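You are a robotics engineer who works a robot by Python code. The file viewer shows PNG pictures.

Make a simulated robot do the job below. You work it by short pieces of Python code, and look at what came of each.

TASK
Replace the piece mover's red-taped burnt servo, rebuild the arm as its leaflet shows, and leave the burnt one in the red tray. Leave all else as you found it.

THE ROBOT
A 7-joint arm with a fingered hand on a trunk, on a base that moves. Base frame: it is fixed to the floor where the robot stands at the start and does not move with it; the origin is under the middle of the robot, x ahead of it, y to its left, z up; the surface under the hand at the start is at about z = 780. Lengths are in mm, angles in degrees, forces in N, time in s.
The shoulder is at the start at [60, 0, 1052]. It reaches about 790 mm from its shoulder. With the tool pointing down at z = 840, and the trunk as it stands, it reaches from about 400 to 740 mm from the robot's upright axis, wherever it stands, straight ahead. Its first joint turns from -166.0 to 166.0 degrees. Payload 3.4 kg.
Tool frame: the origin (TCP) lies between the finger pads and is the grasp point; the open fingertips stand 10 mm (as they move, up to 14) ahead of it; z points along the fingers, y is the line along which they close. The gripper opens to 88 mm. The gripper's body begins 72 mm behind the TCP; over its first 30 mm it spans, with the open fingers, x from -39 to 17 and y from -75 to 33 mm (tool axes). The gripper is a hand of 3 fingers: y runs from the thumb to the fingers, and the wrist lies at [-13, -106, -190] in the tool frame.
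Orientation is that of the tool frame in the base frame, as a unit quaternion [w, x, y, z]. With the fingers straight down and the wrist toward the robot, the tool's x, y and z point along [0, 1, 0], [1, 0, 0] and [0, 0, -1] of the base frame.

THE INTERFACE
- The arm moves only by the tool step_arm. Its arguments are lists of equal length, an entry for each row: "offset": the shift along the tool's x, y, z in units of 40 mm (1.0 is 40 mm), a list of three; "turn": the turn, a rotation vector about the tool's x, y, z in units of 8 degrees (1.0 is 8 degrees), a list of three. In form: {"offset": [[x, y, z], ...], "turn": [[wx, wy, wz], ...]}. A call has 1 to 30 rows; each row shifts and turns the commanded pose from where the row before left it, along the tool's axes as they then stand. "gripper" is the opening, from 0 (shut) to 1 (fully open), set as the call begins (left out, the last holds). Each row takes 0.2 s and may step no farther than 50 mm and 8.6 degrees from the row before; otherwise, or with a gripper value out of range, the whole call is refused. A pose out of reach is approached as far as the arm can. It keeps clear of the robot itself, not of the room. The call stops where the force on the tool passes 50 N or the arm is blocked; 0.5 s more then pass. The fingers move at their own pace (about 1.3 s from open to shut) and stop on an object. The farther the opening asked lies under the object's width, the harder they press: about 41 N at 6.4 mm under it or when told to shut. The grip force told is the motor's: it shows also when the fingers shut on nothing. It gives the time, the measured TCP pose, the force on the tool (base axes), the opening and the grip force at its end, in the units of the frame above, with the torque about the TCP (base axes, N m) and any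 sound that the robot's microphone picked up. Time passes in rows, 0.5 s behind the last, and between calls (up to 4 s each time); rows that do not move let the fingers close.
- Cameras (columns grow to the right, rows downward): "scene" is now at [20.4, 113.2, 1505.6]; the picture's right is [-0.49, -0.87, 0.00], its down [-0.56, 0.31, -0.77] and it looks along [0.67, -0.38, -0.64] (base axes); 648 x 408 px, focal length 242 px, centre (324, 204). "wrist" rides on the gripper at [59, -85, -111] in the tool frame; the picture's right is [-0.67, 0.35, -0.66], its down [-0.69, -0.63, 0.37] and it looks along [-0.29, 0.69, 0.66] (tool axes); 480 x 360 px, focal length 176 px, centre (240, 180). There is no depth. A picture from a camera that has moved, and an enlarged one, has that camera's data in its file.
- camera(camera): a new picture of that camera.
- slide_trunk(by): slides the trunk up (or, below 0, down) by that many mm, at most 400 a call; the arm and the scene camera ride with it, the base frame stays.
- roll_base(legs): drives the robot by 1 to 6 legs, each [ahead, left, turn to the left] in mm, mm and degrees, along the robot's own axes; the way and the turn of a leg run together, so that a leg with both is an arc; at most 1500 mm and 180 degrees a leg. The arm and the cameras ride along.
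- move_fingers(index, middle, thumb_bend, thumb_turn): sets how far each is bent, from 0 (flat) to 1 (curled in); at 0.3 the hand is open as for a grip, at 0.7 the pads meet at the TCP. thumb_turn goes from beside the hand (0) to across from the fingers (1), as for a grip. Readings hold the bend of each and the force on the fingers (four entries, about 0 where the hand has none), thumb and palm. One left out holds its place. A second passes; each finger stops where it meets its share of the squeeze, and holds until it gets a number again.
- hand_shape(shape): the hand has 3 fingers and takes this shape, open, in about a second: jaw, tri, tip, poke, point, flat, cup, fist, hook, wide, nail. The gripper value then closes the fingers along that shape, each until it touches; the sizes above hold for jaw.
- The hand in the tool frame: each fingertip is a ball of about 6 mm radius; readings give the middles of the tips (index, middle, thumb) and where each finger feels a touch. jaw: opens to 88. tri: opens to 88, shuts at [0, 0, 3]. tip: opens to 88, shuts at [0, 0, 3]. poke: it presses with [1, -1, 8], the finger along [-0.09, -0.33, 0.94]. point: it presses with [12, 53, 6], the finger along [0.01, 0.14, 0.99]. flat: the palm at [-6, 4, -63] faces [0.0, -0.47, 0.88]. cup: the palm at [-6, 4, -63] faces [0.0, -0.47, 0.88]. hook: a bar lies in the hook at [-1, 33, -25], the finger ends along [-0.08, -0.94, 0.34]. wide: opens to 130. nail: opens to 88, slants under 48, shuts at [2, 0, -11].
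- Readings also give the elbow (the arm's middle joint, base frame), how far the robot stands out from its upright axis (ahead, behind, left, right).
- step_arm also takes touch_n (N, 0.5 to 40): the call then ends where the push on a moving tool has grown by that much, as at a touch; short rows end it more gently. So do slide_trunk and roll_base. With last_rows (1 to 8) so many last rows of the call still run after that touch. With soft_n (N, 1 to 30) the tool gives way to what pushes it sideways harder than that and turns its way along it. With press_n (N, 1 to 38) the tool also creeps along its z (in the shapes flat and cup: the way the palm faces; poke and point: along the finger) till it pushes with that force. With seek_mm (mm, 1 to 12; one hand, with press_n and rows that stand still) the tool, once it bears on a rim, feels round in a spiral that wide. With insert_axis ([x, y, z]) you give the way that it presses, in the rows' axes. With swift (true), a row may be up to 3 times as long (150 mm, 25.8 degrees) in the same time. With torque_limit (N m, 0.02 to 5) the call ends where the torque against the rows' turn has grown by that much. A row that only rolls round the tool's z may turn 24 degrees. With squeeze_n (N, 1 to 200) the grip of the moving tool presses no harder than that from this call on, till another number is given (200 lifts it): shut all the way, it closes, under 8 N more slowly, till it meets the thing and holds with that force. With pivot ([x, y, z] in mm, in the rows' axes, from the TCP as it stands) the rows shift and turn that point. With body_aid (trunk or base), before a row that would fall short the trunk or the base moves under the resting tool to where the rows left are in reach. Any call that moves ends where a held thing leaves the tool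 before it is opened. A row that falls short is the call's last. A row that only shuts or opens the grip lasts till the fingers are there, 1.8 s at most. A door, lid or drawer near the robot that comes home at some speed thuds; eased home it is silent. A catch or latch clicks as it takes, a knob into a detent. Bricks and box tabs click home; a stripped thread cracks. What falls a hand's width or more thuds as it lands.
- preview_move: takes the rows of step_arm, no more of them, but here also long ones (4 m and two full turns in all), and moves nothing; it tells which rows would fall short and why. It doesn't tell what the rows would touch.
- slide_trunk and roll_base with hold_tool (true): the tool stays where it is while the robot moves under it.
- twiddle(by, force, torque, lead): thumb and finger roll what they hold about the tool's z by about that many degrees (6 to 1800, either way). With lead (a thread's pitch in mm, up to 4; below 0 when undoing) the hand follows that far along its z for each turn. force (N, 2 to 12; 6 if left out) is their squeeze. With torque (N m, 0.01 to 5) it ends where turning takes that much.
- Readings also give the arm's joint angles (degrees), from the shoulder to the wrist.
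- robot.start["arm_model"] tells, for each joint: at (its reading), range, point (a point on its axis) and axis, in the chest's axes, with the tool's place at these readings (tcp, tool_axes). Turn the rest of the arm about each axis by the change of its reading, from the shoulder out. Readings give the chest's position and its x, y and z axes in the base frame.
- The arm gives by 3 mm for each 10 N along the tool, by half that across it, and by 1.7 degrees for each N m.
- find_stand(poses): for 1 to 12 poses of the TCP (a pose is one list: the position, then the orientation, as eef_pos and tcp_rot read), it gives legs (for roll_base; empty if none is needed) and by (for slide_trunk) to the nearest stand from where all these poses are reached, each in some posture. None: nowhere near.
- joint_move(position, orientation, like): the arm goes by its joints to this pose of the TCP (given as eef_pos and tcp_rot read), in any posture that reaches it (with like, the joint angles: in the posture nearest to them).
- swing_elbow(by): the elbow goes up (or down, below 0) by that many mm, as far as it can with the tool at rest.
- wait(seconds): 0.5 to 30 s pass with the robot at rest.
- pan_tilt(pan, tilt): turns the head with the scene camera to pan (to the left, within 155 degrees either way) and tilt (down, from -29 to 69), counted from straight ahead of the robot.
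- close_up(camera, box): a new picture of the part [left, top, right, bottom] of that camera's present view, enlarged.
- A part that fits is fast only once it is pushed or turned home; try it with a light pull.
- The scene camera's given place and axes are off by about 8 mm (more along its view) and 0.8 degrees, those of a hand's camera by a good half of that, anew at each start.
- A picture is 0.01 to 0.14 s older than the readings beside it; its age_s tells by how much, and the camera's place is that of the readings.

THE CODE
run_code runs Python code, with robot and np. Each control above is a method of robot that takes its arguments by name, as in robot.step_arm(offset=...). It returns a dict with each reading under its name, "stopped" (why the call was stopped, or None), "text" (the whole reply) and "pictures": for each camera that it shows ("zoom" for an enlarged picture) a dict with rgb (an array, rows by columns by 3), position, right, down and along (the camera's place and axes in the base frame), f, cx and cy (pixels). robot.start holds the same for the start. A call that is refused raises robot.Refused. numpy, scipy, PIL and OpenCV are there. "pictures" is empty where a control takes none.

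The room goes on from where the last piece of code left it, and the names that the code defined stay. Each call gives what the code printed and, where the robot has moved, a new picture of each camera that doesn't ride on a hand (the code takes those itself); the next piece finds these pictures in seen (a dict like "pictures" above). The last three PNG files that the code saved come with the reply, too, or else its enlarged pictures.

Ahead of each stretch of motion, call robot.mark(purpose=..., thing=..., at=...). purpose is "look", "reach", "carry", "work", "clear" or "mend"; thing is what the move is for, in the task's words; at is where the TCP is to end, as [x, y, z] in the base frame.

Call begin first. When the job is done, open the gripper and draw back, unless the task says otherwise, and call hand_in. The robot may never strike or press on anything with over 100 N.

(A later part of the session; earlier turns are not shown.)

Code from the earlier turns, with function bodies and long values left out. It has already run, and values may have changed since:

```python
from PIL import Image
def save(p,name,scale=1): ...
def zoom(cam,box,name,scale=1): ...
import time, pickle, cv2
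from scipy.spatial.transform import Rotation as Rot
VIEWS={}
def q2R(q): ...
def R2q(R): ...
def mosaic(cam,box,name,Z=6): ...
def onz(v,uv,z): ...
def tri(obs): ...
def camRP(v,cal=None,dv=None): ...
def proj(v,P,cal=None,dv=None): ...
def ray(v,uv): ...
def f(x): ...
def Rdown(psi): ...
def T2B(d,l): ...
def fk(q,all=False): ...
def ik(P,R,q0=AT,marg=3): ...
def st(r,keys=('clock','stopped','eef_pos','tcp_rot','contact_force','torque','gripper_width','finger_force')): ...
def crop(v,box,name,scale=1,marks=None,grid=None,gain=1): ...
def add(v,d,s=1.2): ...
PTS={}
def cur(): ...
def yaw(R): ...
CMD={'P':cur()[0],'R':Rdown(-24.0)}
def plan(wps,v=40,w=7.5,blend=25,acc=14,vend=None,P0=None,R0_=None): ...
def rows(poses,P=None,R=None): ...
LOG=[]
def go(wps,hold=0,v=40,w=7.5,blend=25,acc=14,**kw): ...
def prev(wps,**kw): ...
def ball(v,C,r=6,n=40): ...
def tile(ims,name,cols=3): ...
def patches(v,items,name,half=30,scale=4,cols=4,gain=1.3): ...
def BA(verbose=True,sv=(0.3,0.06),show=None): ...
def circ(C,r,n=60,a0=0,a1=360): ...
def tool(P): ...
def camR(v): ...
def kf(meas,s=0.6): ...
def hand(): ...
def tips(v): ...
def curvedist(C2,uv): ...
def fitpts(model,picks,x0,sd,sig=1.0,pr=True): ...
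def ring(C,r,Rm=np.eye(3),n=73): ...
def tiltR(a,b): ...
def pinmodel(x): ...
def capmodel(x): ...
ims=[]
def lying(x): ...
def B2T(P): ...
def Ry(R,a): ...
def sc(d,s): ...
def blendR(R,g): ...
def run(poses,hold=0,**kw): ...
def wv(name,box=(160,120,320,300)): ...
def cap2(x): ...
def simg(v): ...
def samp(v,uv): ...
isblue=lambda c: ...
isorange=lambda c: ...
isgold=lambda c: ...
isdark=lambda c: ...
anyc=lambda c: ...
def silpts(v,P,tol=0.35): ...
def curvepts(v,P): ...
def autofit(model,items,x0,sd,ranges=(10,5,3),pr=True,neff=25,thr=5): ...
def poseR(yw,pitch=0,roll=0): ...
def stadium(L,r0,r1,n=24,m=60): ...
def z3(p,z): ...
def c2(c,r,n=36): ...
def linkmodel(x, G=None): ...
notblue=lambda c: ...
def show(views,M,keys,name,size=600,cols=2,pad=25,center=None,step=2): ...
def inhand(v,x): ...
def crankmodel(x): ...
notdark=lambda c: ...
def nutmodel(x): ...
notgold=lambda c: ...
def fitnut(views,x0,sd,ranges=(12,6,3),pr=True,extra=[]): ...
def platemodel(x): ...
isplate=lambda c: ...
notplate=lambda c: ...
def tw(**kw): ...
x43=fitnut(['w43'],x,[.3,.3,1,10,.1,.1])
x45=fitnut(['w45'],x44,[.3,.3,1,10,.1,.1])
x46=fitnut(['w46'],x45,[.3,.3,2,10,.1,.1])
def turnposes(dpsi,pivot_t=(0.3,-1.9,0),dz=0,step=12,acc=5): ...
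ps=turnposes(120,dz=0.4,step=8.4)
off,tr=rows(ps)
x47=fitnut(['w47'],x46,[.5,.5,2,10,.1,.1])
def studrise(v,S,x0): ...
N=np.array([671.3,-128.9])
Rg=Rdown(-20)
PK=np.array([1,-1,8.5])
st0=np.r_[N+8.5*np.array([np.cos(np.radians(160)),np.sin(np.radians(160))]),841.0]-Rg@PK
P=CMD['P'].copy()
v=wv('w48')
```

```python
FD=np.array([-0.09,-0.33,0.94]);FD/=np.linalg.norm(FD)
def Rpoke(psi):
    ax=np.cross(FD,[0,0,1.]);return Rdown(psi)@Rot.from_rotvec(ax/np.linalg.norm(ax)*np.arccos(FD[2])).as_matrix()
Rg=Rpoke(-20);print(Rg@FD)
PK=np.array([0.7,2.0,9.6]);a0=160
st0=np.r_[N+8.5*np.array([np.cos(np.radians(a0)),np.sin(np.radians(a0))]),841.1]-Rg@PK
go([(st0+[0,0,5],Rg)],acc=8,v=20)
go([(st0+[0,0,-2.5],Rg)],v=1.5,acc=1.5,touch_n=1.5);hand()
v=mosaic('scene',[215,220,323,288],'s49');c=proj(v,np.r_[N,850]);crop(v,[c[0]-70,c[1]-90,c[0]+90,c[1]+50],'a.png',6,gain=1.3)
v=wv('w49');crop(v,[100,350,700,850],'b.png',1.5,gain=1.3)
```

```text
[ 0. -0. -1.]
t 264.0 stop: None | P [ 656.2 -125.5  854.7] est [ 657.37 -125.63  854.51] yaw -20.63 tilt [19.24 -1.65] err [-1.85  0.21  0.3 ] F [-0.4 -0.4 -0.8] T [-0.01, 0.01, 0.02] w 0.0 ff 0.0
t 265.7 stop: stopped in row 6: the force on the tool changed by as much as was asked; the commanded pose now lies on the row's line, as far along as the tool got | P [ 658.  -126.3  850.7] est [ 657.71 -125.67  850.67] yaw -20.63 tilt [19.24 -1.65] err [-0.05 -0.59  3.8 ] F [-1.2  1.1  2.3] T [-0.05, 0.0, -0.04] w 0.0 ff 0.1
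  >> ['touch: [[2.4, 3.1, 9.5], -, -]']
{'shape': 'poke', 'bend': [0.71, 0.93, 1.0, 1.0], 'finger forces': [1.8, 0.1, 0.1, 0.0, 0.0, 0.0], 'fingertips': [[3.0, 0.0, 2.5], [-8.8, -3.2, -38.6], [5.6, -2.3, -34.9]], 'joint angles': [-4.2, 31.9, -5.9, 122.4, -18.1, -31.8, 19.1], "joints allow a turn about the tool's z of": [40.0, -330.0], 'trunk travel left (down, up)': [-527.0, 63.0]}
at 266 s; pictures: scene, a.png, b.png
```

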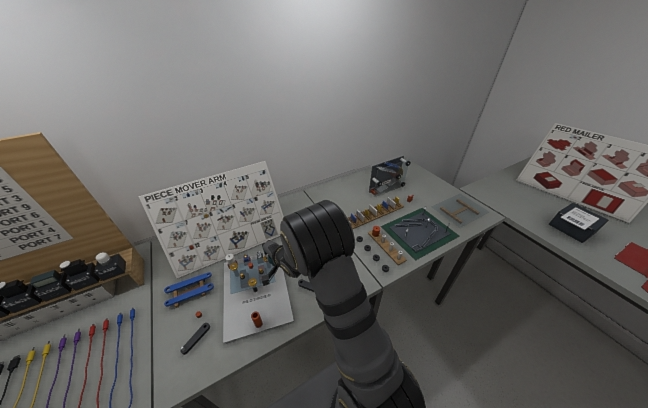

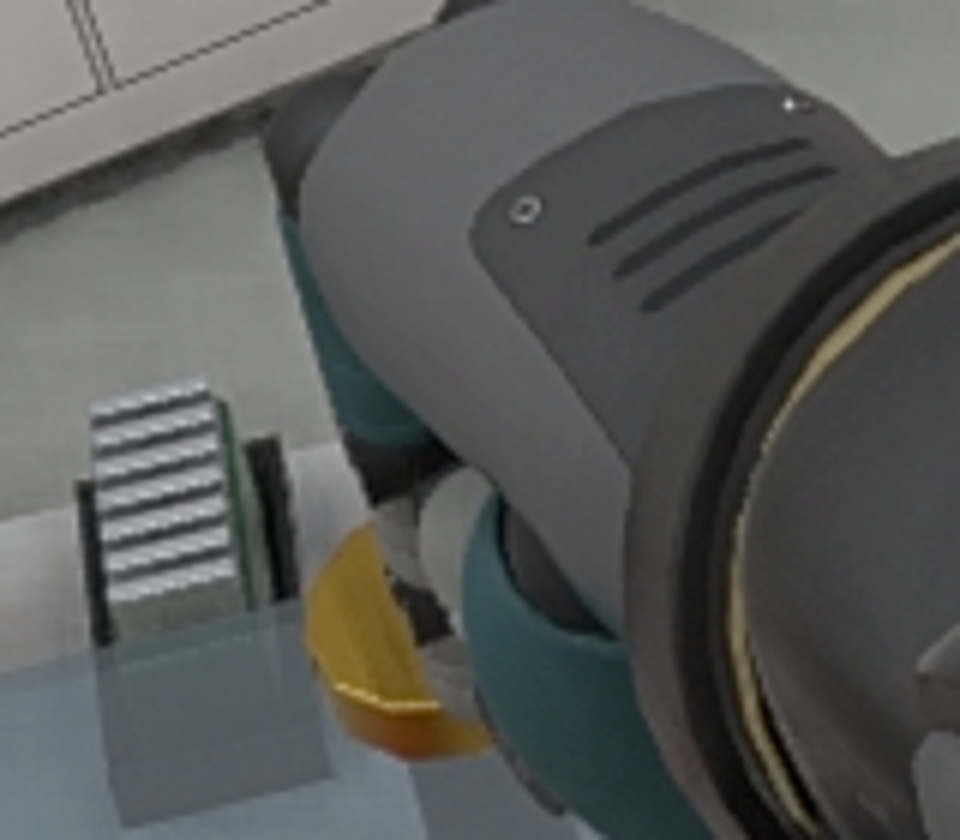

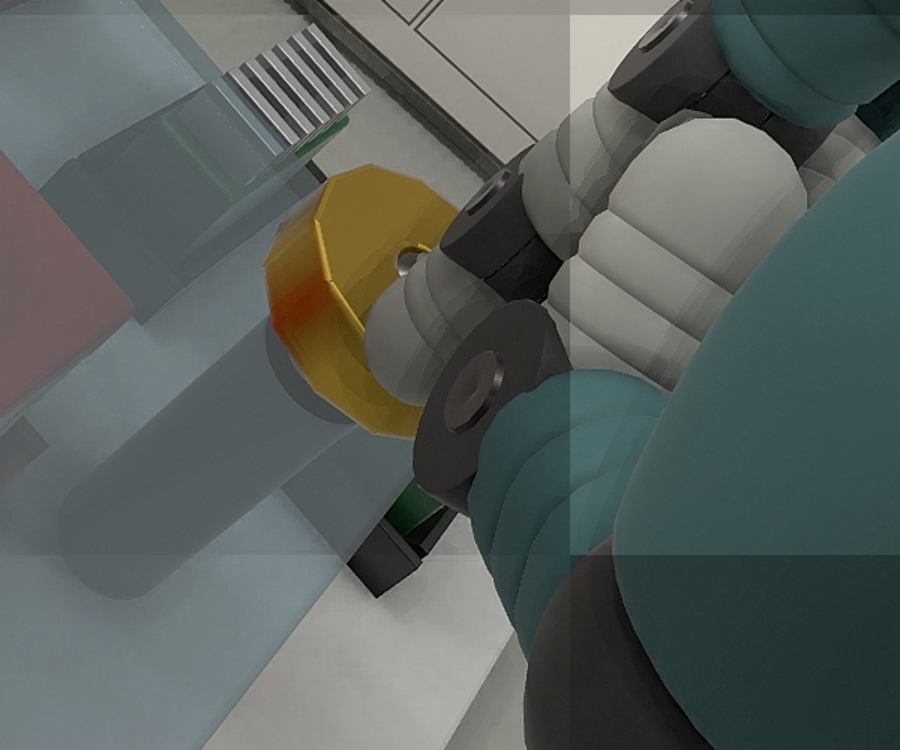

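```python
import inspect
src=inspect.getsource(run);print(src[:1200])
print(CMD,FD,PK,N)
v=wv('w_poke');crop(v,(160,120,320,300),'a.png',5)
s=mosaic('scene',[160,220,376,356],'s_poke');crop(s,(160,220,376,356),'b.png',5)
```

```text
{'P': array([ 657.71, -125.67,  850.67]), 'R': array([[ 0.33,  0.88,  0.34],
       [ 0.94, -0.34, -0.03],
       [ 0.09,  0.33, -0.94]]), 'var': 0.12249999999999998, 'camused': False} [-0.09 -0.33  0.94] [0.7 2.  9.6] [ 671.3 -128.9]
at 266 s; pictures: a.png, b.png
```

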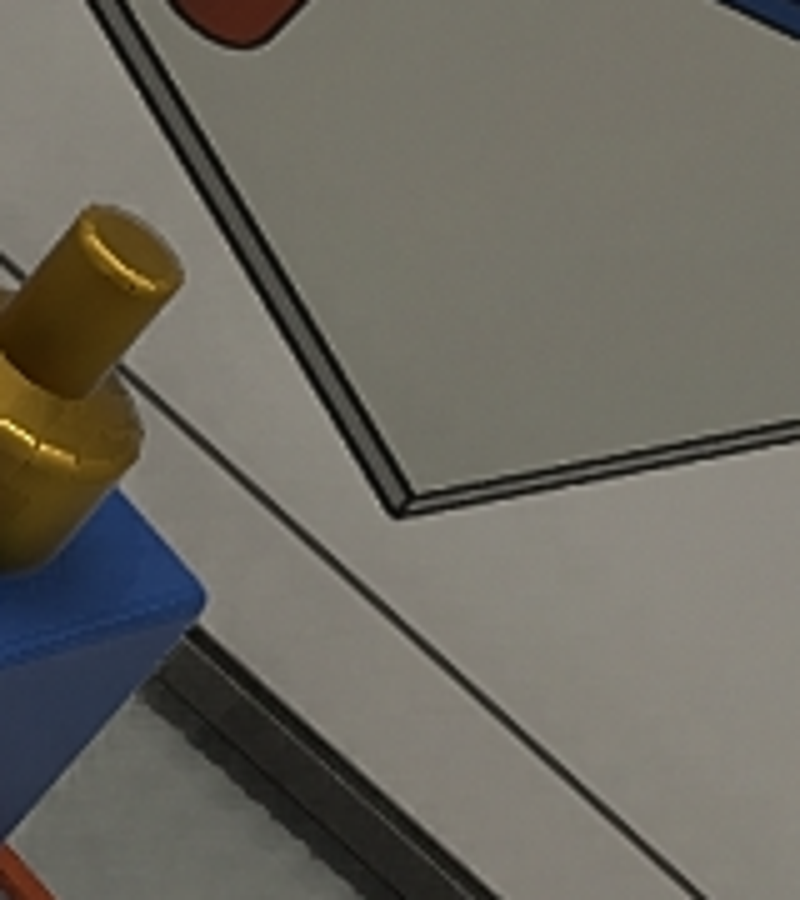

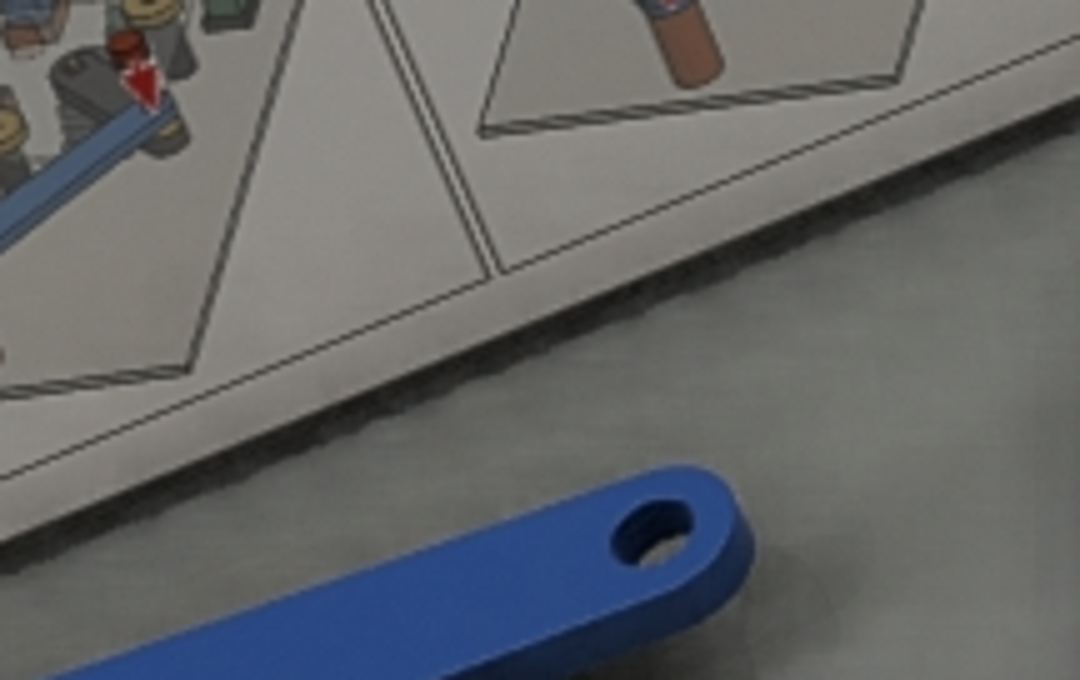

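```python
def full(v,name,scale=1,marks=None,gain=1):
    if isinstance(v,str): v=VIEWS[v]
    h,w=v['rgb'].shape[:2];return crop(v,(0,0,w,h),name,scale,marks,None,gain)
full(v,'a.png');full(s,'b.png');print(v['rgb'].shape,s['rgb'].shape)
print(studrise(v,PTS['studR'],[671.2,-129,841.1,0,0,0]))
```

```text
(1080, 960, 3) (816, 1296, 3)
Traceback (most recent call last):
  File "code92", line 5, in <module>
    print(studrise(v,PTS['studR'],[671.2,-129,841.1,0,0,0]))
          ~~~~~~~~^^^^^^^^^^^^^^^^^^^^^^^^^^^^^^^^^^^^^^^^^
  File "code88", line 4, in studrise
    xn=fitnut([v],x0,[.5,.5,2,10,.1,.1],pr=False)
  File "code79", line 13, in fitnut
    try: x=autofit(nutmodel,[(v,'body','sil',isgold,None) for v in views]+extra,x,sd,ranges=ranges,pr=False)
           ~~~~~~~^^^^^^^^^^^^^^^^^^^^^^^^^^^^^^^^^^^^^^^^^^^^^^^^^^^^^^^^^^^^^^^^^^^^^^^^^^^^^^^^^^^^^^^^^^
  File "code58", line 29, in autofit
    V=VIEWS[v];P=M[k];idx,n=(silpts if kind=='sil' else curvepts)(v,P);uv=proj(v,P[idx])
      ~~~~~^^^
TypeError: unhashable type: 'dict'
at 266 s; pictures: a.png, b.png
```

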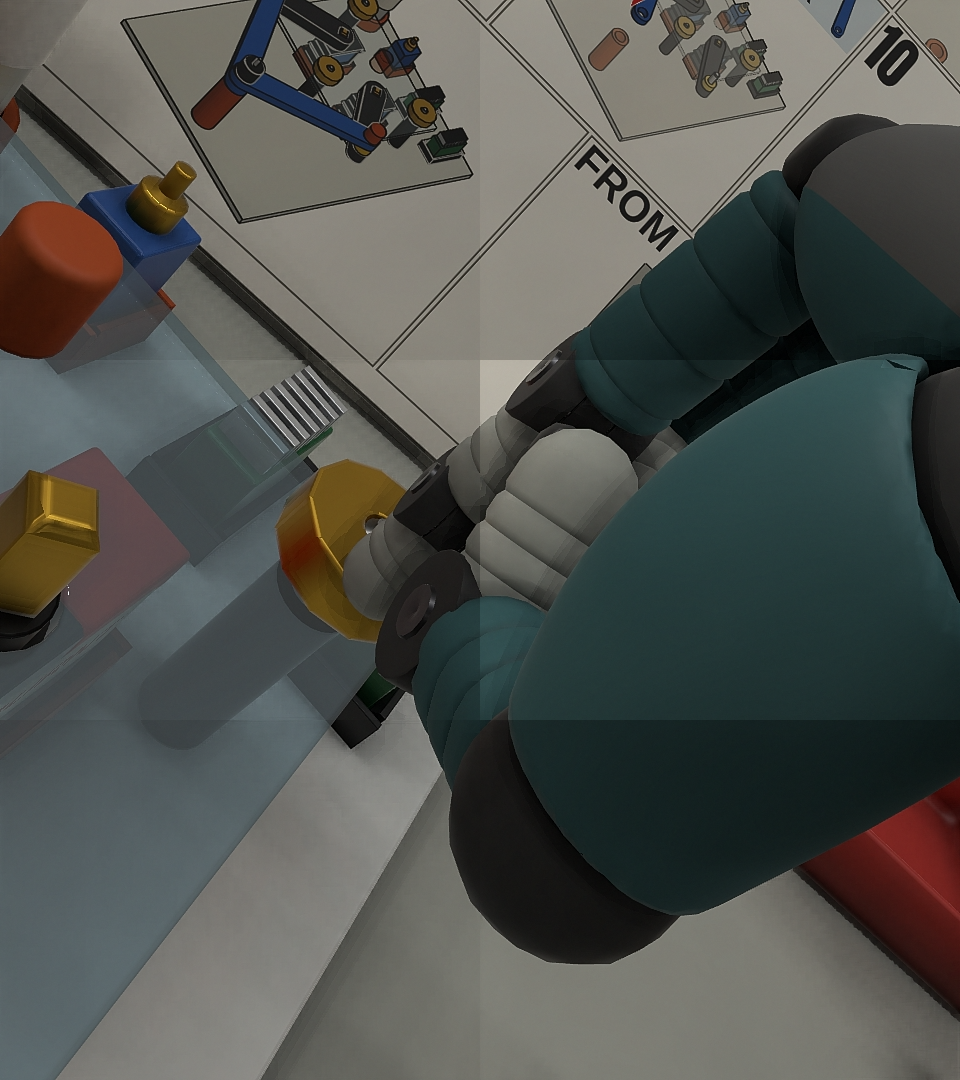

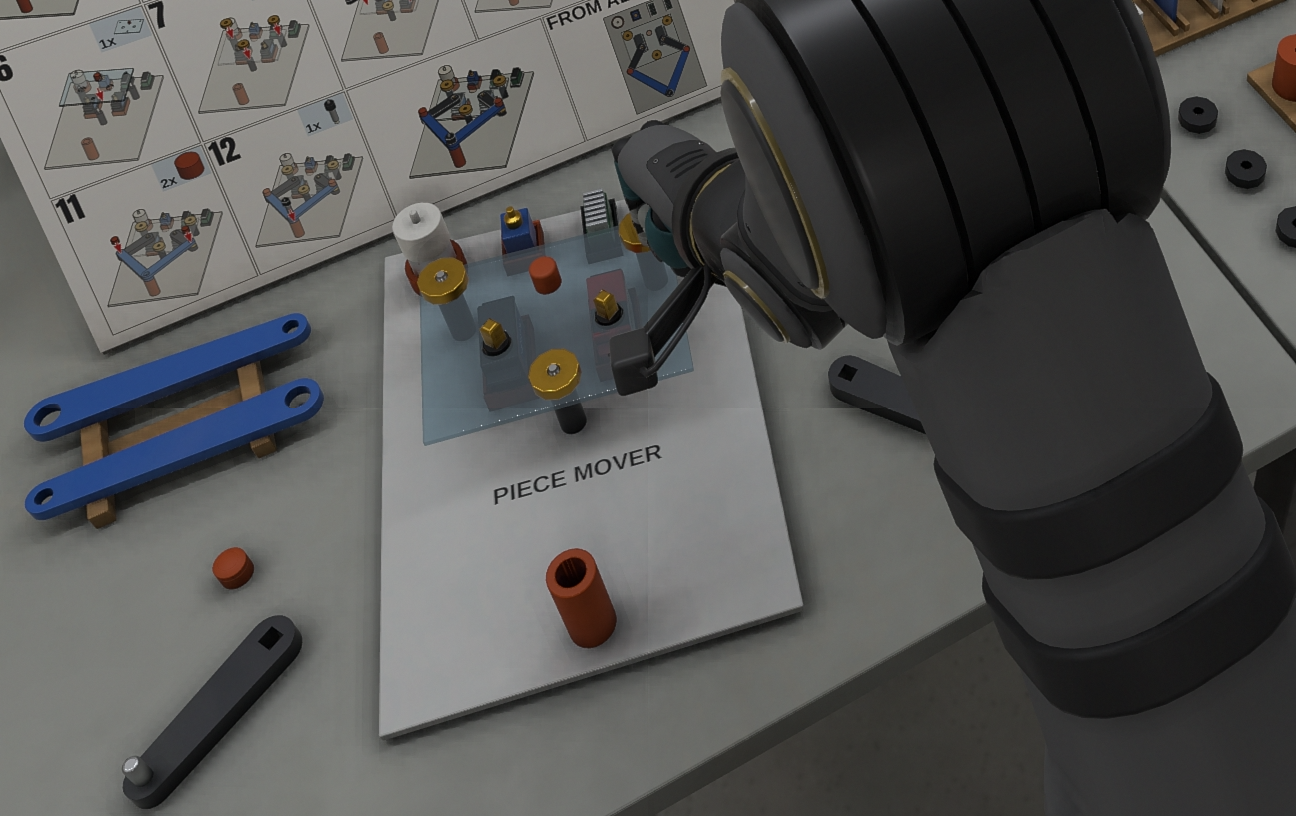

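```python
P,R=CMD['P'],CMD['R']
pts=[P+R@np.array(x) for x in [(3,0,2.5),(2.4,3.1,9.5),PK,(1,-1,8)]]
print(np.array(pts))
mk=[(proj('w_poke',np.array([p])),c) for p,c in zip(pts,[(255,0,0),(0,255,0),(0,0,255),(255,255,0)])]
M=nutmodel(np.array([671.3,-128.9,841.1,0,0,0]))
mk.append((proj('w_poke',M['top']),(0,255,255)))
crop('w_poke',(250,420,500,680),'a.png',4,marks=mk,grid=20,gain=1.4)
print(LOG[-3]['fingertips'],LOG[-2]['fingertips'],LOG[-1]['fingertips'])
```

```text
[[ 659.54 -122.92  848.59]
 [ 664.46 -124.72  842.98]
 [ 662.97 -125.96  842.37]
 [ 659.88 -124.62  842.91]]
[[-0.1, 23.7, 3.3], [-8.3, -2.8, -39.7], [0.2, -25.3, 1.9]] [[1.8, -1.1, 2.2], [-8.8, -3.2, -38.6], [5.6, -2.3, -34.9]] [[3.0, 0.0, 2.5], [-8.8, -3.2, -38.6], [5.6, -2.3, -34.9]]
at 266 s; pictures: a.png
```

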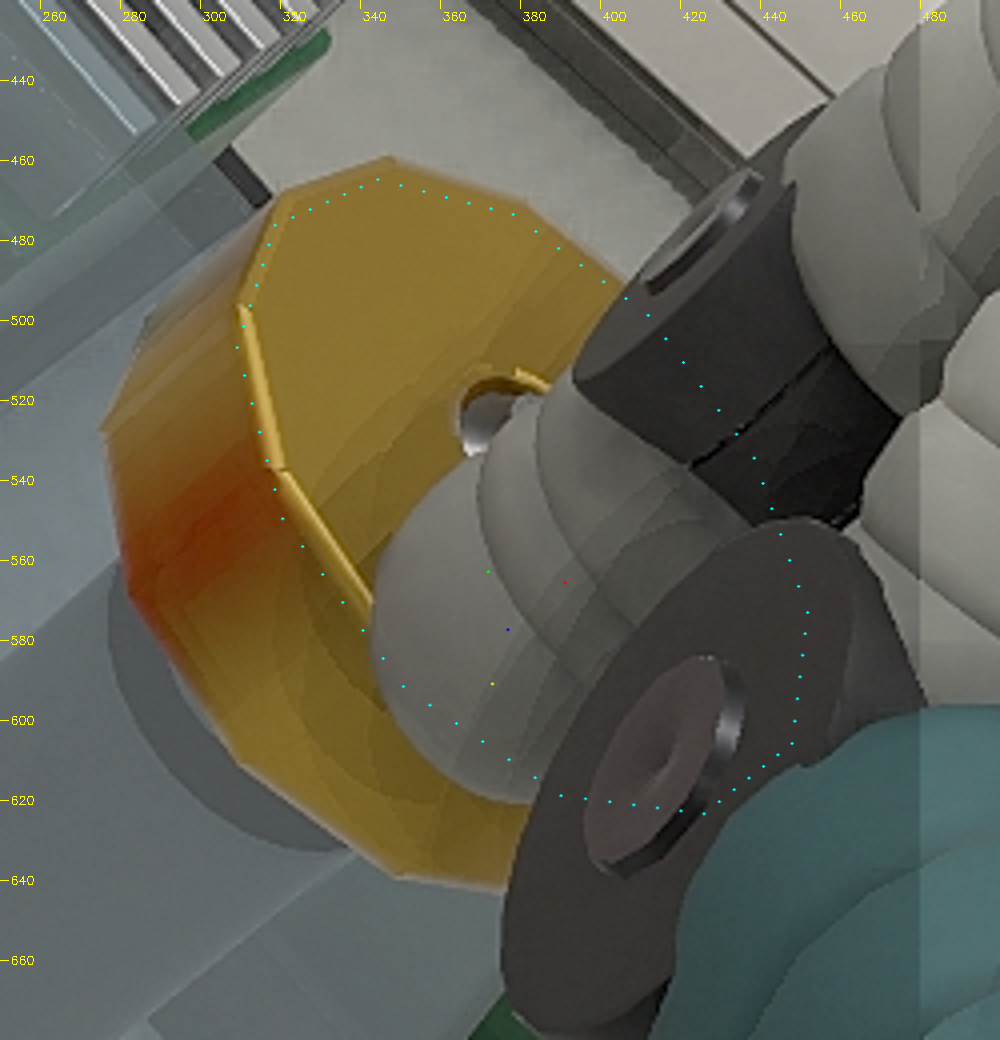

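```python
pts=np.array([(343,580),(345,562),(353,545),(366,534),(346,596),(355,610),(368,619),(381,621)],float)
A=np.c_[2*pts,np.ones(len(pts))];c=np.linalg.lstsq(A,(pts**2).sum(1),rcond=None)[0];print(c[:2],np.sqrt(c[2]+c[0]**2+c[1]**2))
for z in (846,847,848,849,850):
    q=onz('w_poke',c[:2],z);print(z,q,q[:2]-N,np.linalg.norm(q[:2]-N),np.linalg.norm(q-camRP(VIEWS['w_poke'])[1]),(q-CMD['P'])@CMD['R'])
print(studrise('w_poke',PTS['studR'],[671.2,-129,841.1,0,0,0]))
print(fitnut(['w_poke'],[671.2,-129,841.1,0,0,0],[.5,.5,2,10,.1,.1]))
```

```text
[389.12 575.83] 47.21841111780695
846 [ 660.41 -124.8   846.  ] [-10.89   4.1 ] 11.634791372013765 140.43552845072142 [1.28 0.55 5.28]
847 [ 659.37 -123.87  847.  ] [-11.93   5.03] 12.941832400025206 138.72217964690822 [ 1.9  -0.35  3.96]
848 [ 658.34 -122.95  848.  ] [-12.96   5.95] 14.264810188623528 137.00883084309496 [ 2.53 -1.25  2.64]
849 [ 657.3  -122.02  849.  ] [-14.     6.88] 15.599670567407077 135.29548203928175 [ 3.15 -2.14  1.32]
850 [ 656.26 -121.09  850.  ] [-15.04   7.81] 16.94360534693994 133.58213323546855 [ 3.77 -3.04  0.  ]
(np.float64(842.3095502662651), np.float64(-4.270172116014191), array([ 671.07, -128.18,    1.96]))
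nut [ 671.65 -128.28  841.91   -3.45    0.     -0.01] 28.5
[ 671.65 -128.28  841.91   -3.45    0.     -0.01]
at 266 s; pictures: none, as the robot has not moved
```

```python
def orbit(C,r0,r1,a0,turns,n=12,dz=1.0):
    """contact point now at C+r0*e(a0); returns poses that orbit it about C"""
    P0,R0=CMD['P'].copy(),CMD['R'];m=int(np.ceil(abs(turns)*n));out=[]
    e=lambda a:np.array([np.cos(np.radians(a)),np.sin(np.radians(a)),0])
    for i in range(1,m+1):
        s=i/m;a=a0+360*turns*s;r=r1+(r0-r1)*max(0,1-i/4)
        out.append((P0+r*e(a)-r0*e(a0)+[0,0,dz*turns*s],R0))
    return out
robot.mark(purpose='work',thing='right rear thumb nut',at=[657.7,-125.7,852.7])
r=run(orbit(N,9.6,9.2,156,2),press_n=3)
hand();print(r['touch'])
v=wv('w_orb1');print(studrise('w_orb1',PTS['studR'],[671.2,-129,843,0,0,0]))
crop('w_orb1',(250,420,500,680),'a.png',4,grid=20,gain=1.4)
```

```text
t 271.2 stop: None | P [ 661.3 -123.   849.1] est [ 661.3 -123.   849.1] yaw -20.63 tilt [19.66 -1.47] err [ 3.22  2.83 -3.57] F [7.5 6.9 0.2] T [0.04, 0.01, 0.1] w 0.0 ff 0.1
  >> ['touch: [[-3.3, 7.9, 9.7], -, -]']
{'shape': 'poke', 'bend': [0.65, 0.93, 1.0, 1.0], 'finger forces': [11.4, 0.0, 0.0, 0.0, 0.1, 0.0], 'fingertips': [[1.6, 6.3, 3.7], [-8.8, -3.2, -38.6], [4.4, -3.6, -35.1]], 'joint angles': [-4.6, 32.3, -5.7, 122.2, -17.3, -32.3, 18.7], "joints allow a turn about the tool's z of": [40.0, -330.0], 'trunk travel left (down, up)': [-527.0, 63.0]}
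[[-3.3, 7.9, 9.7], None, None]
(np.float64(841.8779779878413), np.float64(20.58822799384568), array([ 669.85, -130.33,    1.95]))
at 271 s; pictures: scene, a.png
```

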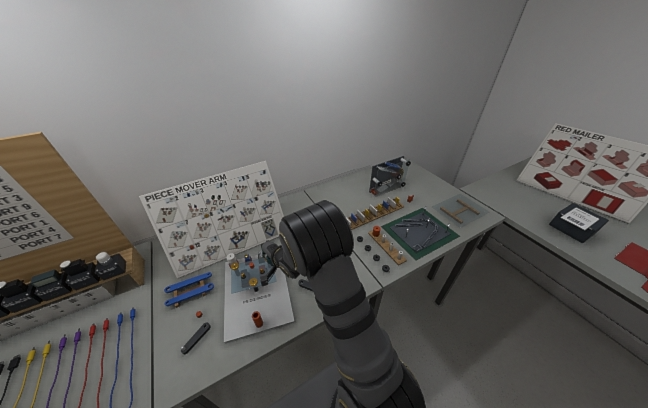

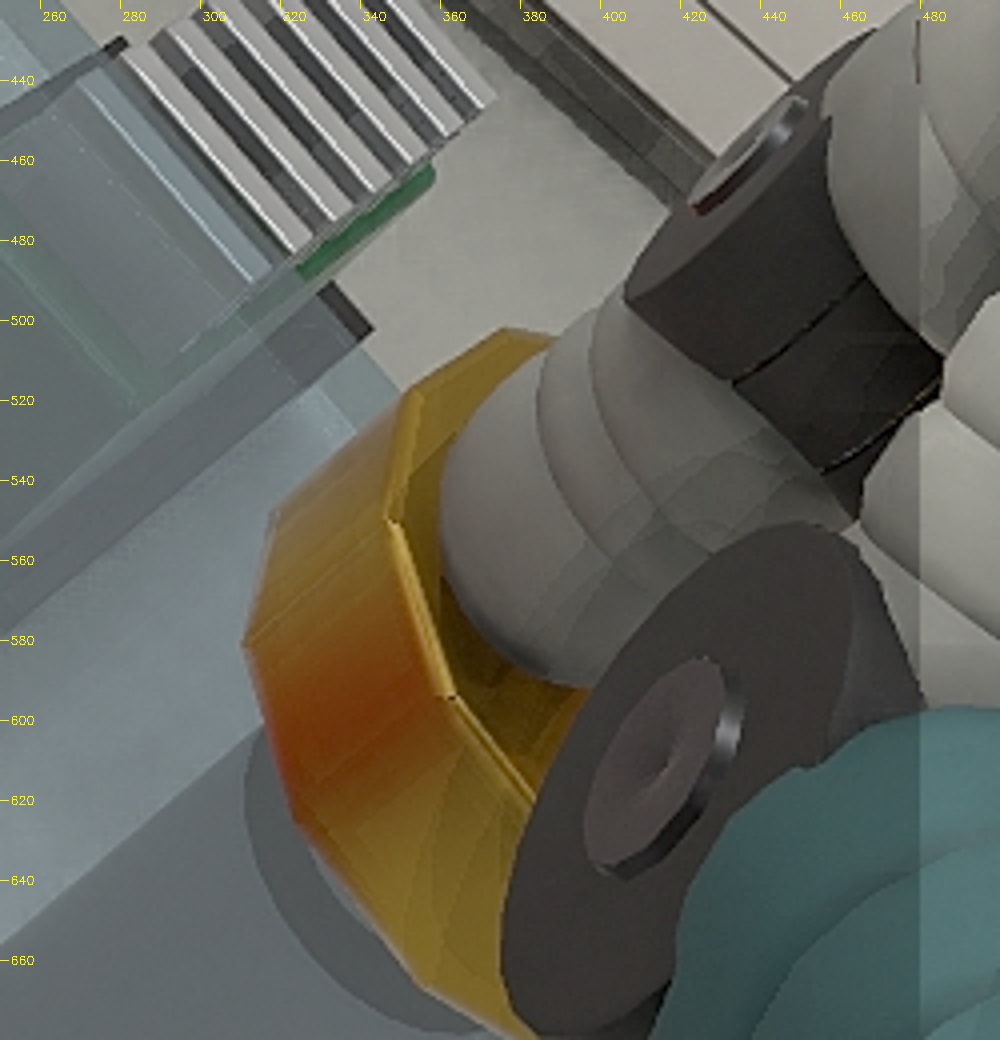

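```python
robot.mark(purpose='clear',thing='right rear thumb nut',at=[671,-127,872])
r=go([(CMD['P']+[2,2,10],None),(np.array([671.,-127,872]),Rdown(-20))],v=20,acc=6)
hand()
v=wv('w_orb2');print(studrise('w_orb2',PTS['studR'],[671.2,-129,843,0,0,0]))
q=proj('w_orb2',np.array([671.2,-129,840]));crop('w_orb2',(q[0]-125,q[1]-125,q[0]+125,q[1]+125),'a.png',4,grid=20,gain=1.4)
s=mosaic('scene',[160,220,376,356],'s_orb2');full(s,'b.png')
```

```text
t 273.2 stop: None | P [ 666.1 -131.8  870.1] est [ 666.1 -131.8  870.1] yaw -20.62 tilt [-0.09 -0.07] err [-4.9 -4.8 -1.9] F [-0.1  0.3 -0.2] T [0.03, 0.01, 0.0] w 0.0 ff 0.0
{'shape': 'poke', 'bend': [0.71, 0.93, 1.0, 1.0], 'finger forces': [0.0, 0.0, 0.1, 0.0, 0.1, 0.0], 'fingertips': [[2.1, 0.0, 2.3], [-8.8, -3.2, -38.6], [4.4, -3.6, -35.1]], 'joint angles': [7.7, 30.4, 11.1, 106.5, -28.5, 7.4, 23.7], "joints allow a turn about the tool's z of": [130.0, -120.0], 'trunk travel left (down, up)': [-527.0, 63.0]}
(np.float64(842.6873480832696), np.float64(25.67367282337508), array([ 671.68, -128.99,    1.95]))
at 273 s; pictures: scene, a.png, b.png
```

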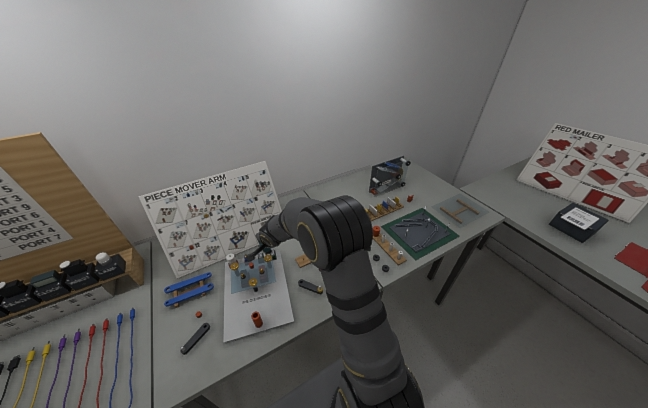

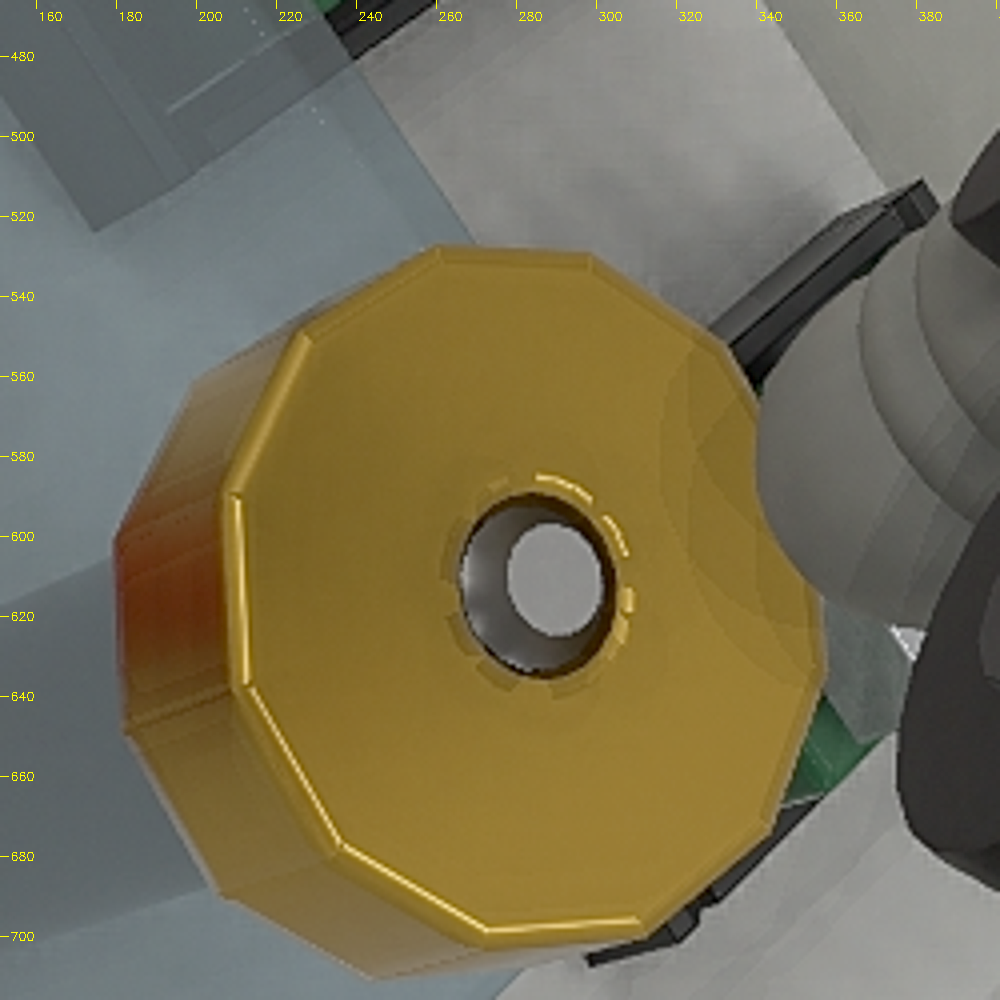

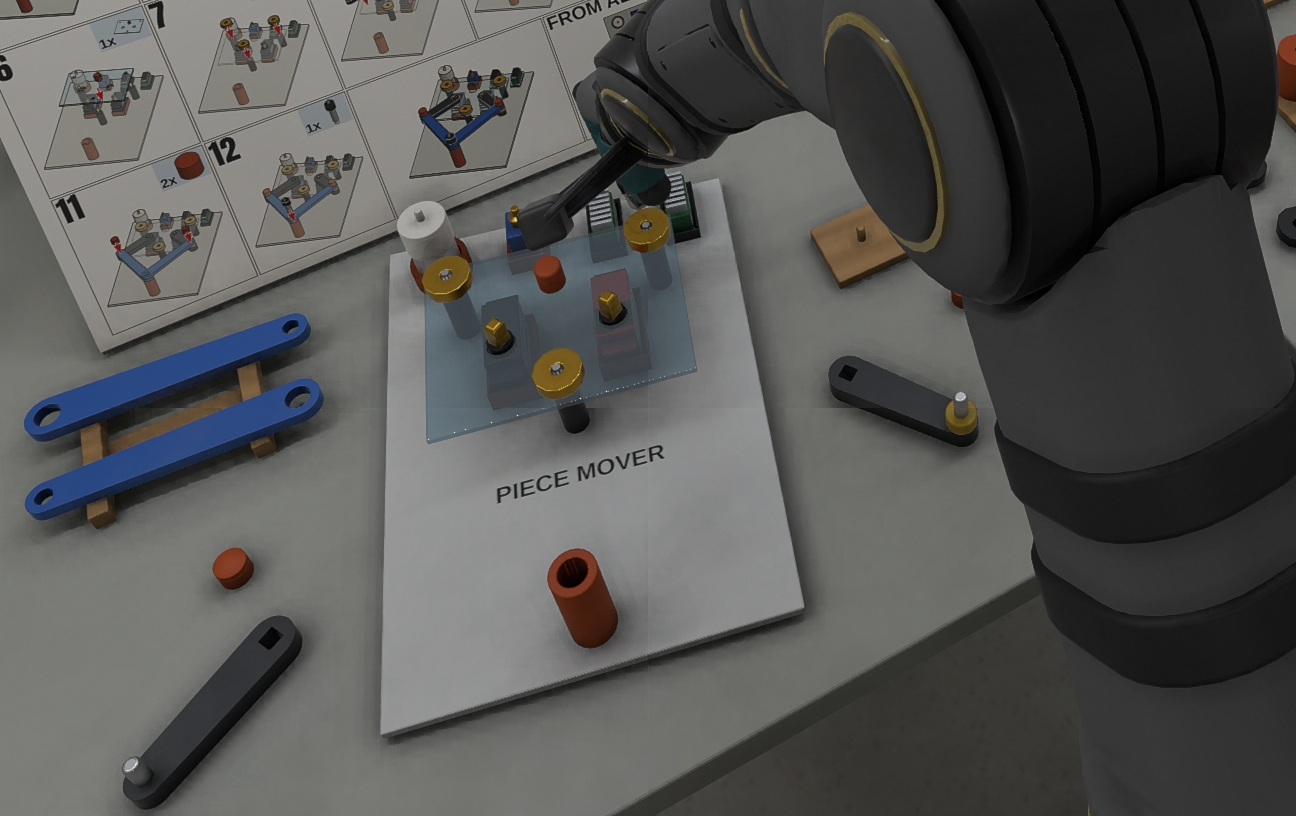

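```python
print(PTS.keys());print(list(VIEWS.keys())[-14:])
def track(va,vb,P,half=14,srch=16):
    A=VIEWS[va];B=VIEWS[vb];qa=proj(va,P);qb=proj(vb,P)
    def patch(V,q,h):
        M=np.array([[1,0,q[0]-.5-h],[0,1,q[1]-.5-h]],float)
        return cv2.warpAffine(V['rgb'].astype(np.float32),M,(2*h+1,2*h+1),flags=cv2.INTER_CUBIC|cv2.WARP_INVERSE_MAP)
    T=patch(A,qa,half);S=patch(B,qb,half+srch)
    c=cv2.matchTemplate(S,T,cv2.TM_CCOEFF_NORMED);y,x=np.unravel_index(c.argmax(),c.shape)
    if not(0<x<c.shape[1]-1 and 0<y<c.shape[0]-1): return None,0
    dx=(c[y,x-1]-c[y,x+1])/(2*(c[y,x-1]-2*c[y,x]+c[y,x+1]));dy=(c[y-1,x]-c[y+1,x])/(2*(c[y-1,x]-2*c[y,x]+c[y+1,x]))
    q=qb+[x+dx-srch,y+dy-srch]
    return onz(vb,q,P[2])-P,c.max()
sv=[k for k in VIEWS if k.startswith('s')];print(sv)
for k in PTS:
    P=np.array(PTS[k],float);q=proj('s_orb2',P)
    if 20<q[0]<1270 and 20<q[1]<790: print(k,P,q,*track('s_poke','s_orb2',P))
for nm,uv,z in [('c1',(380,737),787.7),('c2',(802,606),787.7),('link',(293,326),800),('link2',(45,415),800),('cap',(233,565),791.8),('crank',(270,637),792),('motor',(414,217),850),('knob',(543,268),844.5)]:
    P=onz('s_poke',np.array(uv,float),z);print(nm,P,*track('s_poke','s_orb2',P))
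```

```text
dict_keys(['bBL', 'bBR', 'bFL', 'bFR', 'blue', 'capL', 'knob', 'leafBL', 'motor', 'pin', 'shaftL', 'shaftR', 'socket', 'spare', 'studF', 'studL', 'studR', 'capR', 'i2', 'leafBR', 'leafTL', 'm2', 'H_a', 'pinTip5', 'pinTop5', 'disc', 'peg1', 'peg2', 'peg3', 'elbowR', 'disc2', 'disc3', 'disc4', 'sp1', 'sp2', 'sp3', 'H_b', 'H_c', 'H_d', 'elbowL'])
['w43', 'w44', 'w44b', 'w45', 'w46', 'w47', 'w48', 's49', 'w49', 'w_poke', 's_poke', 'w_orb1', 'w_orb2', 's_orb2']
['s0', 's1', 's2', 's5', 's6', 's6b', 's10', 's11', 's11b', 's13', 's15', 's16', 's17', 's19', 's24', 's35', 's49', 's_poke', 's_orb2']
bBL [817.05 -44.63 787.99] [384.61 258.27] [-1.03 -2.76  0.  ] 0.9868355
bBR [ 698.33 -204.85  787.84] [714.06 178.02] None 0
bFL [594.34 121.55 786.69] [379.27 736.45] [ 0.4  -0.88 -0.  ] 0.9911016
bFR [474.89 -38.29 787.81] [802.6  605.18] [-0.94  0.21  0.  ] 0.99061424
blue [750.09 -96.69 830.74] [509.68 209.38] [-1.13 -1.64  0.  ] 0.69013864
capL [676.55  35.38 861.35] [381.34 417.  ] [-1.37 -1.3   0.  ] 0.9957467
knob [690.45 -75.49 845.85] [544.11 268.53] [-1.34 -1.87 -0.  ] 0.97814876
leafBL [896.91  89.08 785.4 ] [103.31 351.3 ] [ 0.05 -0.03  0.  ] 0.9968362
motor [779.8  -56.68 847.6 ] [413.16 212.46] [-0.99 -2.36  0.  ] 0.9687236
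pin [552.38  28.39 881.7 ] [552.68 530.07] [-0.95 -0.57  0.  ] 0.87128353
shaftL [686.56 -34.37 844.68] [489.42 326.12] [-1.   -1.64 -0.  ] 0.9711132
shaftR [651.18 -82.75 843.82] [603.68 297.13] [-1.5  -1.27  0.  ] 0.9480351
socket [ 533.85 -350.2   808.16] [1059.41  129.25] [-7.96  9.67  0.  ] 0.48736802
spare [ 607.12 -374.29  835.99] [987.74  28.1 ] [ 1.17 -3.6   0.  ] 0.8014774
studF [641.54 -38.26 841.96] [552.81 367.73] [-0.97 -1.39  0.  ] 0.94776267
studL [736.92 -40.69 841.99] [440.43 274.51] [-1.06 -2.33  0.  ] 0.9272441
studR [ 671.19 -128.97  842.01] [641.28 224.97] [-1.68 -0.36  0.  ] 0.23283537
capR [580.52 -92.86 869.73] [703.84 322.48] None 0
i2 [569.57  50.39 912.89] [471.1  512.58] [ 1.49 -3.91  0.  ] 0.7273162
leafBR [ 730.54 -294.69  784.32] [773.67  74.74] None 0
m2 [575.55  37.83 913.7 ] [485.07 481.29] [-0.41 -1.27  0.  ] 0.9740191
H_a [804.35 146.26 789.61] [ 88.18 517.84] [ 0.03 -0.02  0.  ] 0.9935196
pinTip5 [553.29  26.77 867.15] [560.74 541.59] [-0.21 -0.08  0.  ] 0.989259
pinTop5 [550.2   27.48 941.6 ] [528.15 462.34] [0.52 0.1  0.  ] 0.9816715
disc [ 477.12 -428.65  790.75] [1198.05  110.74] None 0
peg1 [ 592.93 -224.42  796.92] [860.85 227.98] None 0
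peg2 [ 573.76 -264.77  797.79] [927.05 198.27] None 0
peg3 [ 555.01 -305.61  797.34] [990.99 170.11] None 0
elbowR [581.4  -97.56 863.62] [710.74 322.01] None 0
disc2 [ 429.92 -407.15  790.36] [1246.23  164.98] None 0
H_b [770.38  73.46 789.8 ] [251.99 447.16] [-0.02 -0.02  0.  ] 0.9917201
H_c [837.63  32.04 790.59] [249.06 328.34] [ 0.09  0.01 -0.  ] 0.99790454
H_d [874.01 105.39 788.62] [ 94.5  390.17] [0.05 0.   0.  ] 0.99678075
elbowL [675.33  35.14 857.01] [385.76 422.66] [ 1.89 -3.72  0.  ] 0.99563146
c1 [593.11 121.66 787.7 ] [ 0.41 -0.88  0.  ] 0.99117035
c2 [474.66 -37.77 787.7 ] [-0.94  0.23  0.  ] 0.9903757
link [810.16  18.19 800.  ] [ 0.06 -0.02  0.  ] 0.99667156
link2 [870.83 130.1  800.  ] [ 0.04 -0.01  0.  ] 0.9971821
cap [718.88 116.24 791.8 ] [ 0.   -0.02  0.  ] 0.99700296
crank [672.07 125.76 792.  ] [ 0.03 -0.02  0.  ] 0.9950684
motor [774.54 -54.11 850.  ] [-1.11 -2.21  0.  ] 0.965334
knob [692.04 -75.79 844.5 ] [-1.39 -1.82  0.  ] 0.9783718
at 273 s; pictures: none, as the robot has not moved
```

```python
DC=np.array([660.,-50]);DEV=np.zeros(3)
def D(P,dev=None):
    dev=DEV if dev is None else dev
    P=np.array(P,float);a=np.radians(dev[2]);Rz=np.array([[np.cos(a),-np.sin(a)],[np.sin(a),np.cos(a)]])
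    Q=P.copy();Q[...,:2]=(P[...,:2]-DC)@Rz.T+DC+dev[:2];return Q
POST=np.array([552.4,28.4,842.])
DREF={'bBL':PTS['bBL'],'bFL':PTS['bFL'],'bFR':PTS['bFR'],'motor':np.array([774.5,-54.1,850]),'post':POST,'txt':onz('s_poke',np.array([520.,490]),787.7),'txt2':onz('s_poke',np.array([635.,460]),787.7),'studF':PTS['studF'],'studL':PTS['studL'],'shaftL':PTS['shaftL']}
FREF={'leafBL':PTS['leafBL'],'H_a':PTS['H_a'],'H_b':PTS['H_b'],'H_c':PTS['H_c']}
def devfit(vb,keys=None,va='s_poke',thr=0.93,set_=True):
    global DEV
    o=[track(va,vb,np.array(P,float)) for P in FREF.values()];o=[d for d,c in o if d is not None and c>.97]
    off=np.median(o,axis=0) if o else np.zeros(3)
    X=[];Y=[];nm=[]
    for k,P in DREF.items():
        if keys and k not in keys: continue
        d,c=track(va,vb,np.array(P,float),srch=22)
        if d is not None and c>thr: X.append(P);Y.append(P+d-off);nm.append(k)
    X=np.array(X);Y=np.array(Y)
    from scipy.optimize import least_squares
    r=least_squares(lambda x:(D(X,x)-Y)[:,:2].ravel(),DEV,loss='soft_l1',f_scale=.2)
    print('dev',r.x,'fixed off',off,len(o),dict(zip(nm,np.round(np.linalg.norm(r.fun.reshape(-1,2),axis=1),2))))
    if set_: DEV=r.x
    return r.x
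devfit('s_orb2');devfit('s49',set_=False);devfit('s35',set_=False)
print(D(PTS['studR']))
for vv in ['w46','w47','w48','w49','w_orb2']:
    try: print(vv,VIEWS[vv]['tcp'],studrise(vv,PTS['studR'],[671.2,-129,841.5,0,0,0]))
    except Exception as e: print(vv,e)
ims=[]
for vv in ['w48','w49','w_orb2']:
    q=proj(vv,np.array([671.2,-129,842]));ims.append(crop(vv,(q[0]-50,q[1]-50,q[0]+50,q[1]+50),None,4,gain=1.4))
Image.fromarray(np.hstack([i[:396,:396] for i in ims])).save('a.png')
```

```text
dev [-1.12 -1.4  -0.49] fixed off [ 0.04 -0.02  0.  ] 4 {'bBL': np.float64(0.02), 'bFL': np.float64(0.02), 'bFR': np.float64(0.07), 'motor': np.float64(0.18), 'post': np.float64(0.06), 'txt': np.float64(0.07), 'txt2': np.float64(0.07), 'studF': np.float64(0.13), 'shaftL': np.float64(0.05)}
dev [ 0.01 -0.    0.01] fixed off [0. 0. 0.] 0 {'bBL': np.float64(0.03), 'motor': np.float64(0.04), 'studF': np.float64(0.01), 'studL': np.float64(0.01), 'shaftL': np.float64(0.02)}
Traceback (most recent call last):
  File "code98", line 24, in <module>
    devfit('s_orb2');devfit('s49',set_=False);devfit('s35',set_=False)
                                              ~~~~~~^^^^^^^^^^^^^^^^^^
  File "code98", line 20, in devfit
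    r=least_squares(lambda x:(D(X,x)-Y)[:,:2].ravel(),DEV,loss='soft_l1',f_scale=.2)
  File "code98", line 20, in <lambda>
    r=least_squares(lambda x:(D(X,x)-Y)[:,:2].ravel(),DEV,loss='soft_l1',f_scale=.2)
                              ~^^^^^
  File "code98", line 5, in D
    Q=P.copy();Q[...,:2]=(P[...,:2]-DC)@Rz.T+DC+dev[:2];return Q
                          ~~~~~~~~~^~~
ValueError: operands could not be broadcast together with shapes (0,) (2,)
at 273 s; pictures: none, as the robot has not moved
```

```python
print(D(PTS['studR']))
for vv in ['w45','w46','w47','w48','w49','w_orb2']:
    try: print(vv,VIEWS[vv]['tcp'],studrise(vv,PTS['studR'],[671.2,-129,841.5,0,0,0]))
    except Exception as e: print(vv,e)
ims=[]
for vv in ['w47','w48','w49','w_orb2']:
    q=proj(vv,np.array([671.2,-129,842]));ims.append(crop(vv,(q[0]-40,q[1]-40,q[0]+40,q[1]+40),None,4,gain=1.4))
Image.fromarray(np.hstack([i[:316,:316] for i in ims])).save('a.png')
for l in LOG[-16:]: print(l['clock'],l['eef_pos'],l['shape'],l['gripper_width'],l['contact_force'],l['stopped'])
```

```text
[ 669.4  -130.47  842.01]
w45 [ 671.85 -129.25  840.08] (np.float64(840.8394152772938), np.float64(5.735150812737935), array([ 670.88, -128.8 ,    1.98]))
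w46 [ 672.55 -129.57  839.53] (np.float64(840.7422577820192), np.float64(5.870469973102335), array([ 670.76, -128.38,    1.97]))
w47 [ 671.78 -126.47  840.15] (np.float64(841.145801684053), np.float64(25.68450636662066), array([ 671.68, -128.85,    1.98]))
w48 [ 664.12 -126.22  876.3 ] (np.float64(841.2165015532461), np.float64(-2.9362150491299293), array([ 671.35, -128.52,    1.99]))
w49 [ 657.82 -125.63  849.82] (np.float64(842.052237744234), np.float64(-4.073120834578236), array([ 671.35, -128.35,    1.95]))
w_orb2 [ 666.7  -131.49  870.59] (np.float64(839.4206201227064), np.float64(6.291760179559187), array([ 671.55, -128.69,    1.95]))
138.4 [672.7, -129.8, 866.3] jaw 36.8 [-0.1, 0.8, 0.1] None
140.8 [672.4, -129.7, 846.6] tip 37.1 [-0.5, 0.0, 0.5] None
142.6 [672.6, -128.0, 838.6] tip 37.3 [-0.5, 0.6, 6.4] None
143.2 [673.0, -127.9, 839.1] tip 37.3 [0.4, 0.6, 0.8] None
245.8 [672.5, -128.2, 851.8] tip 6.1 [-0.5, 0.1, 0.6] the grip shut on nothing
246.9 [672.5, -128.8, 855.1] tip 36.6 [1.0, 0.6, -0.3] None
248.4 [672.6, -130.6, 840.1] tip 36.8 [0.2, -0.5, 2.8] None
250.2 [673.1, -129.2, 838.4] tip 22.7 [0.1, 0.2, 1.3] None
251.8 [673.2, -129.0, 838.7] tip 23.0 [-0.3, -0.4, 0.4] stopped in row 5: the force on the tool changed by as much as was asked; the commanded pose now lies on the row's line, as far along as the tool got
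255.5 [671.5, -127.9, 840.9] tip 21.3 [-1.6, -0.6, 0.7] None
257.0 [671.9, -127.8, 840.7] tip 37.0 [1.0, 0.1, 0.0] None
260.9 [664.4, -125.8, 875.8] tip 37.1 [-0.5, -0.1, 0.0] None
264.0 [656.2, -125.5, 854.7] poke 0.0 [-0.4, -0.4, -0.8] None
265.7 [658.0, -126.3, 850.7] poke 0.0 [-1.2, 1.1, 2.3] stopped in row 6: the force on the tool changed by as much as was asked; the commanded pose now lies on the row's line, as far along as the tool got
271.2 [661.3, -123.0, 849.1] poke 0.0 [7.5, 6.9, 0.2] None
273.2 [666.1, -131.8, 870.1] poke 0.0 [-0.1, 0.3, -0.2] None
at 273 s; pictures: a.png
```

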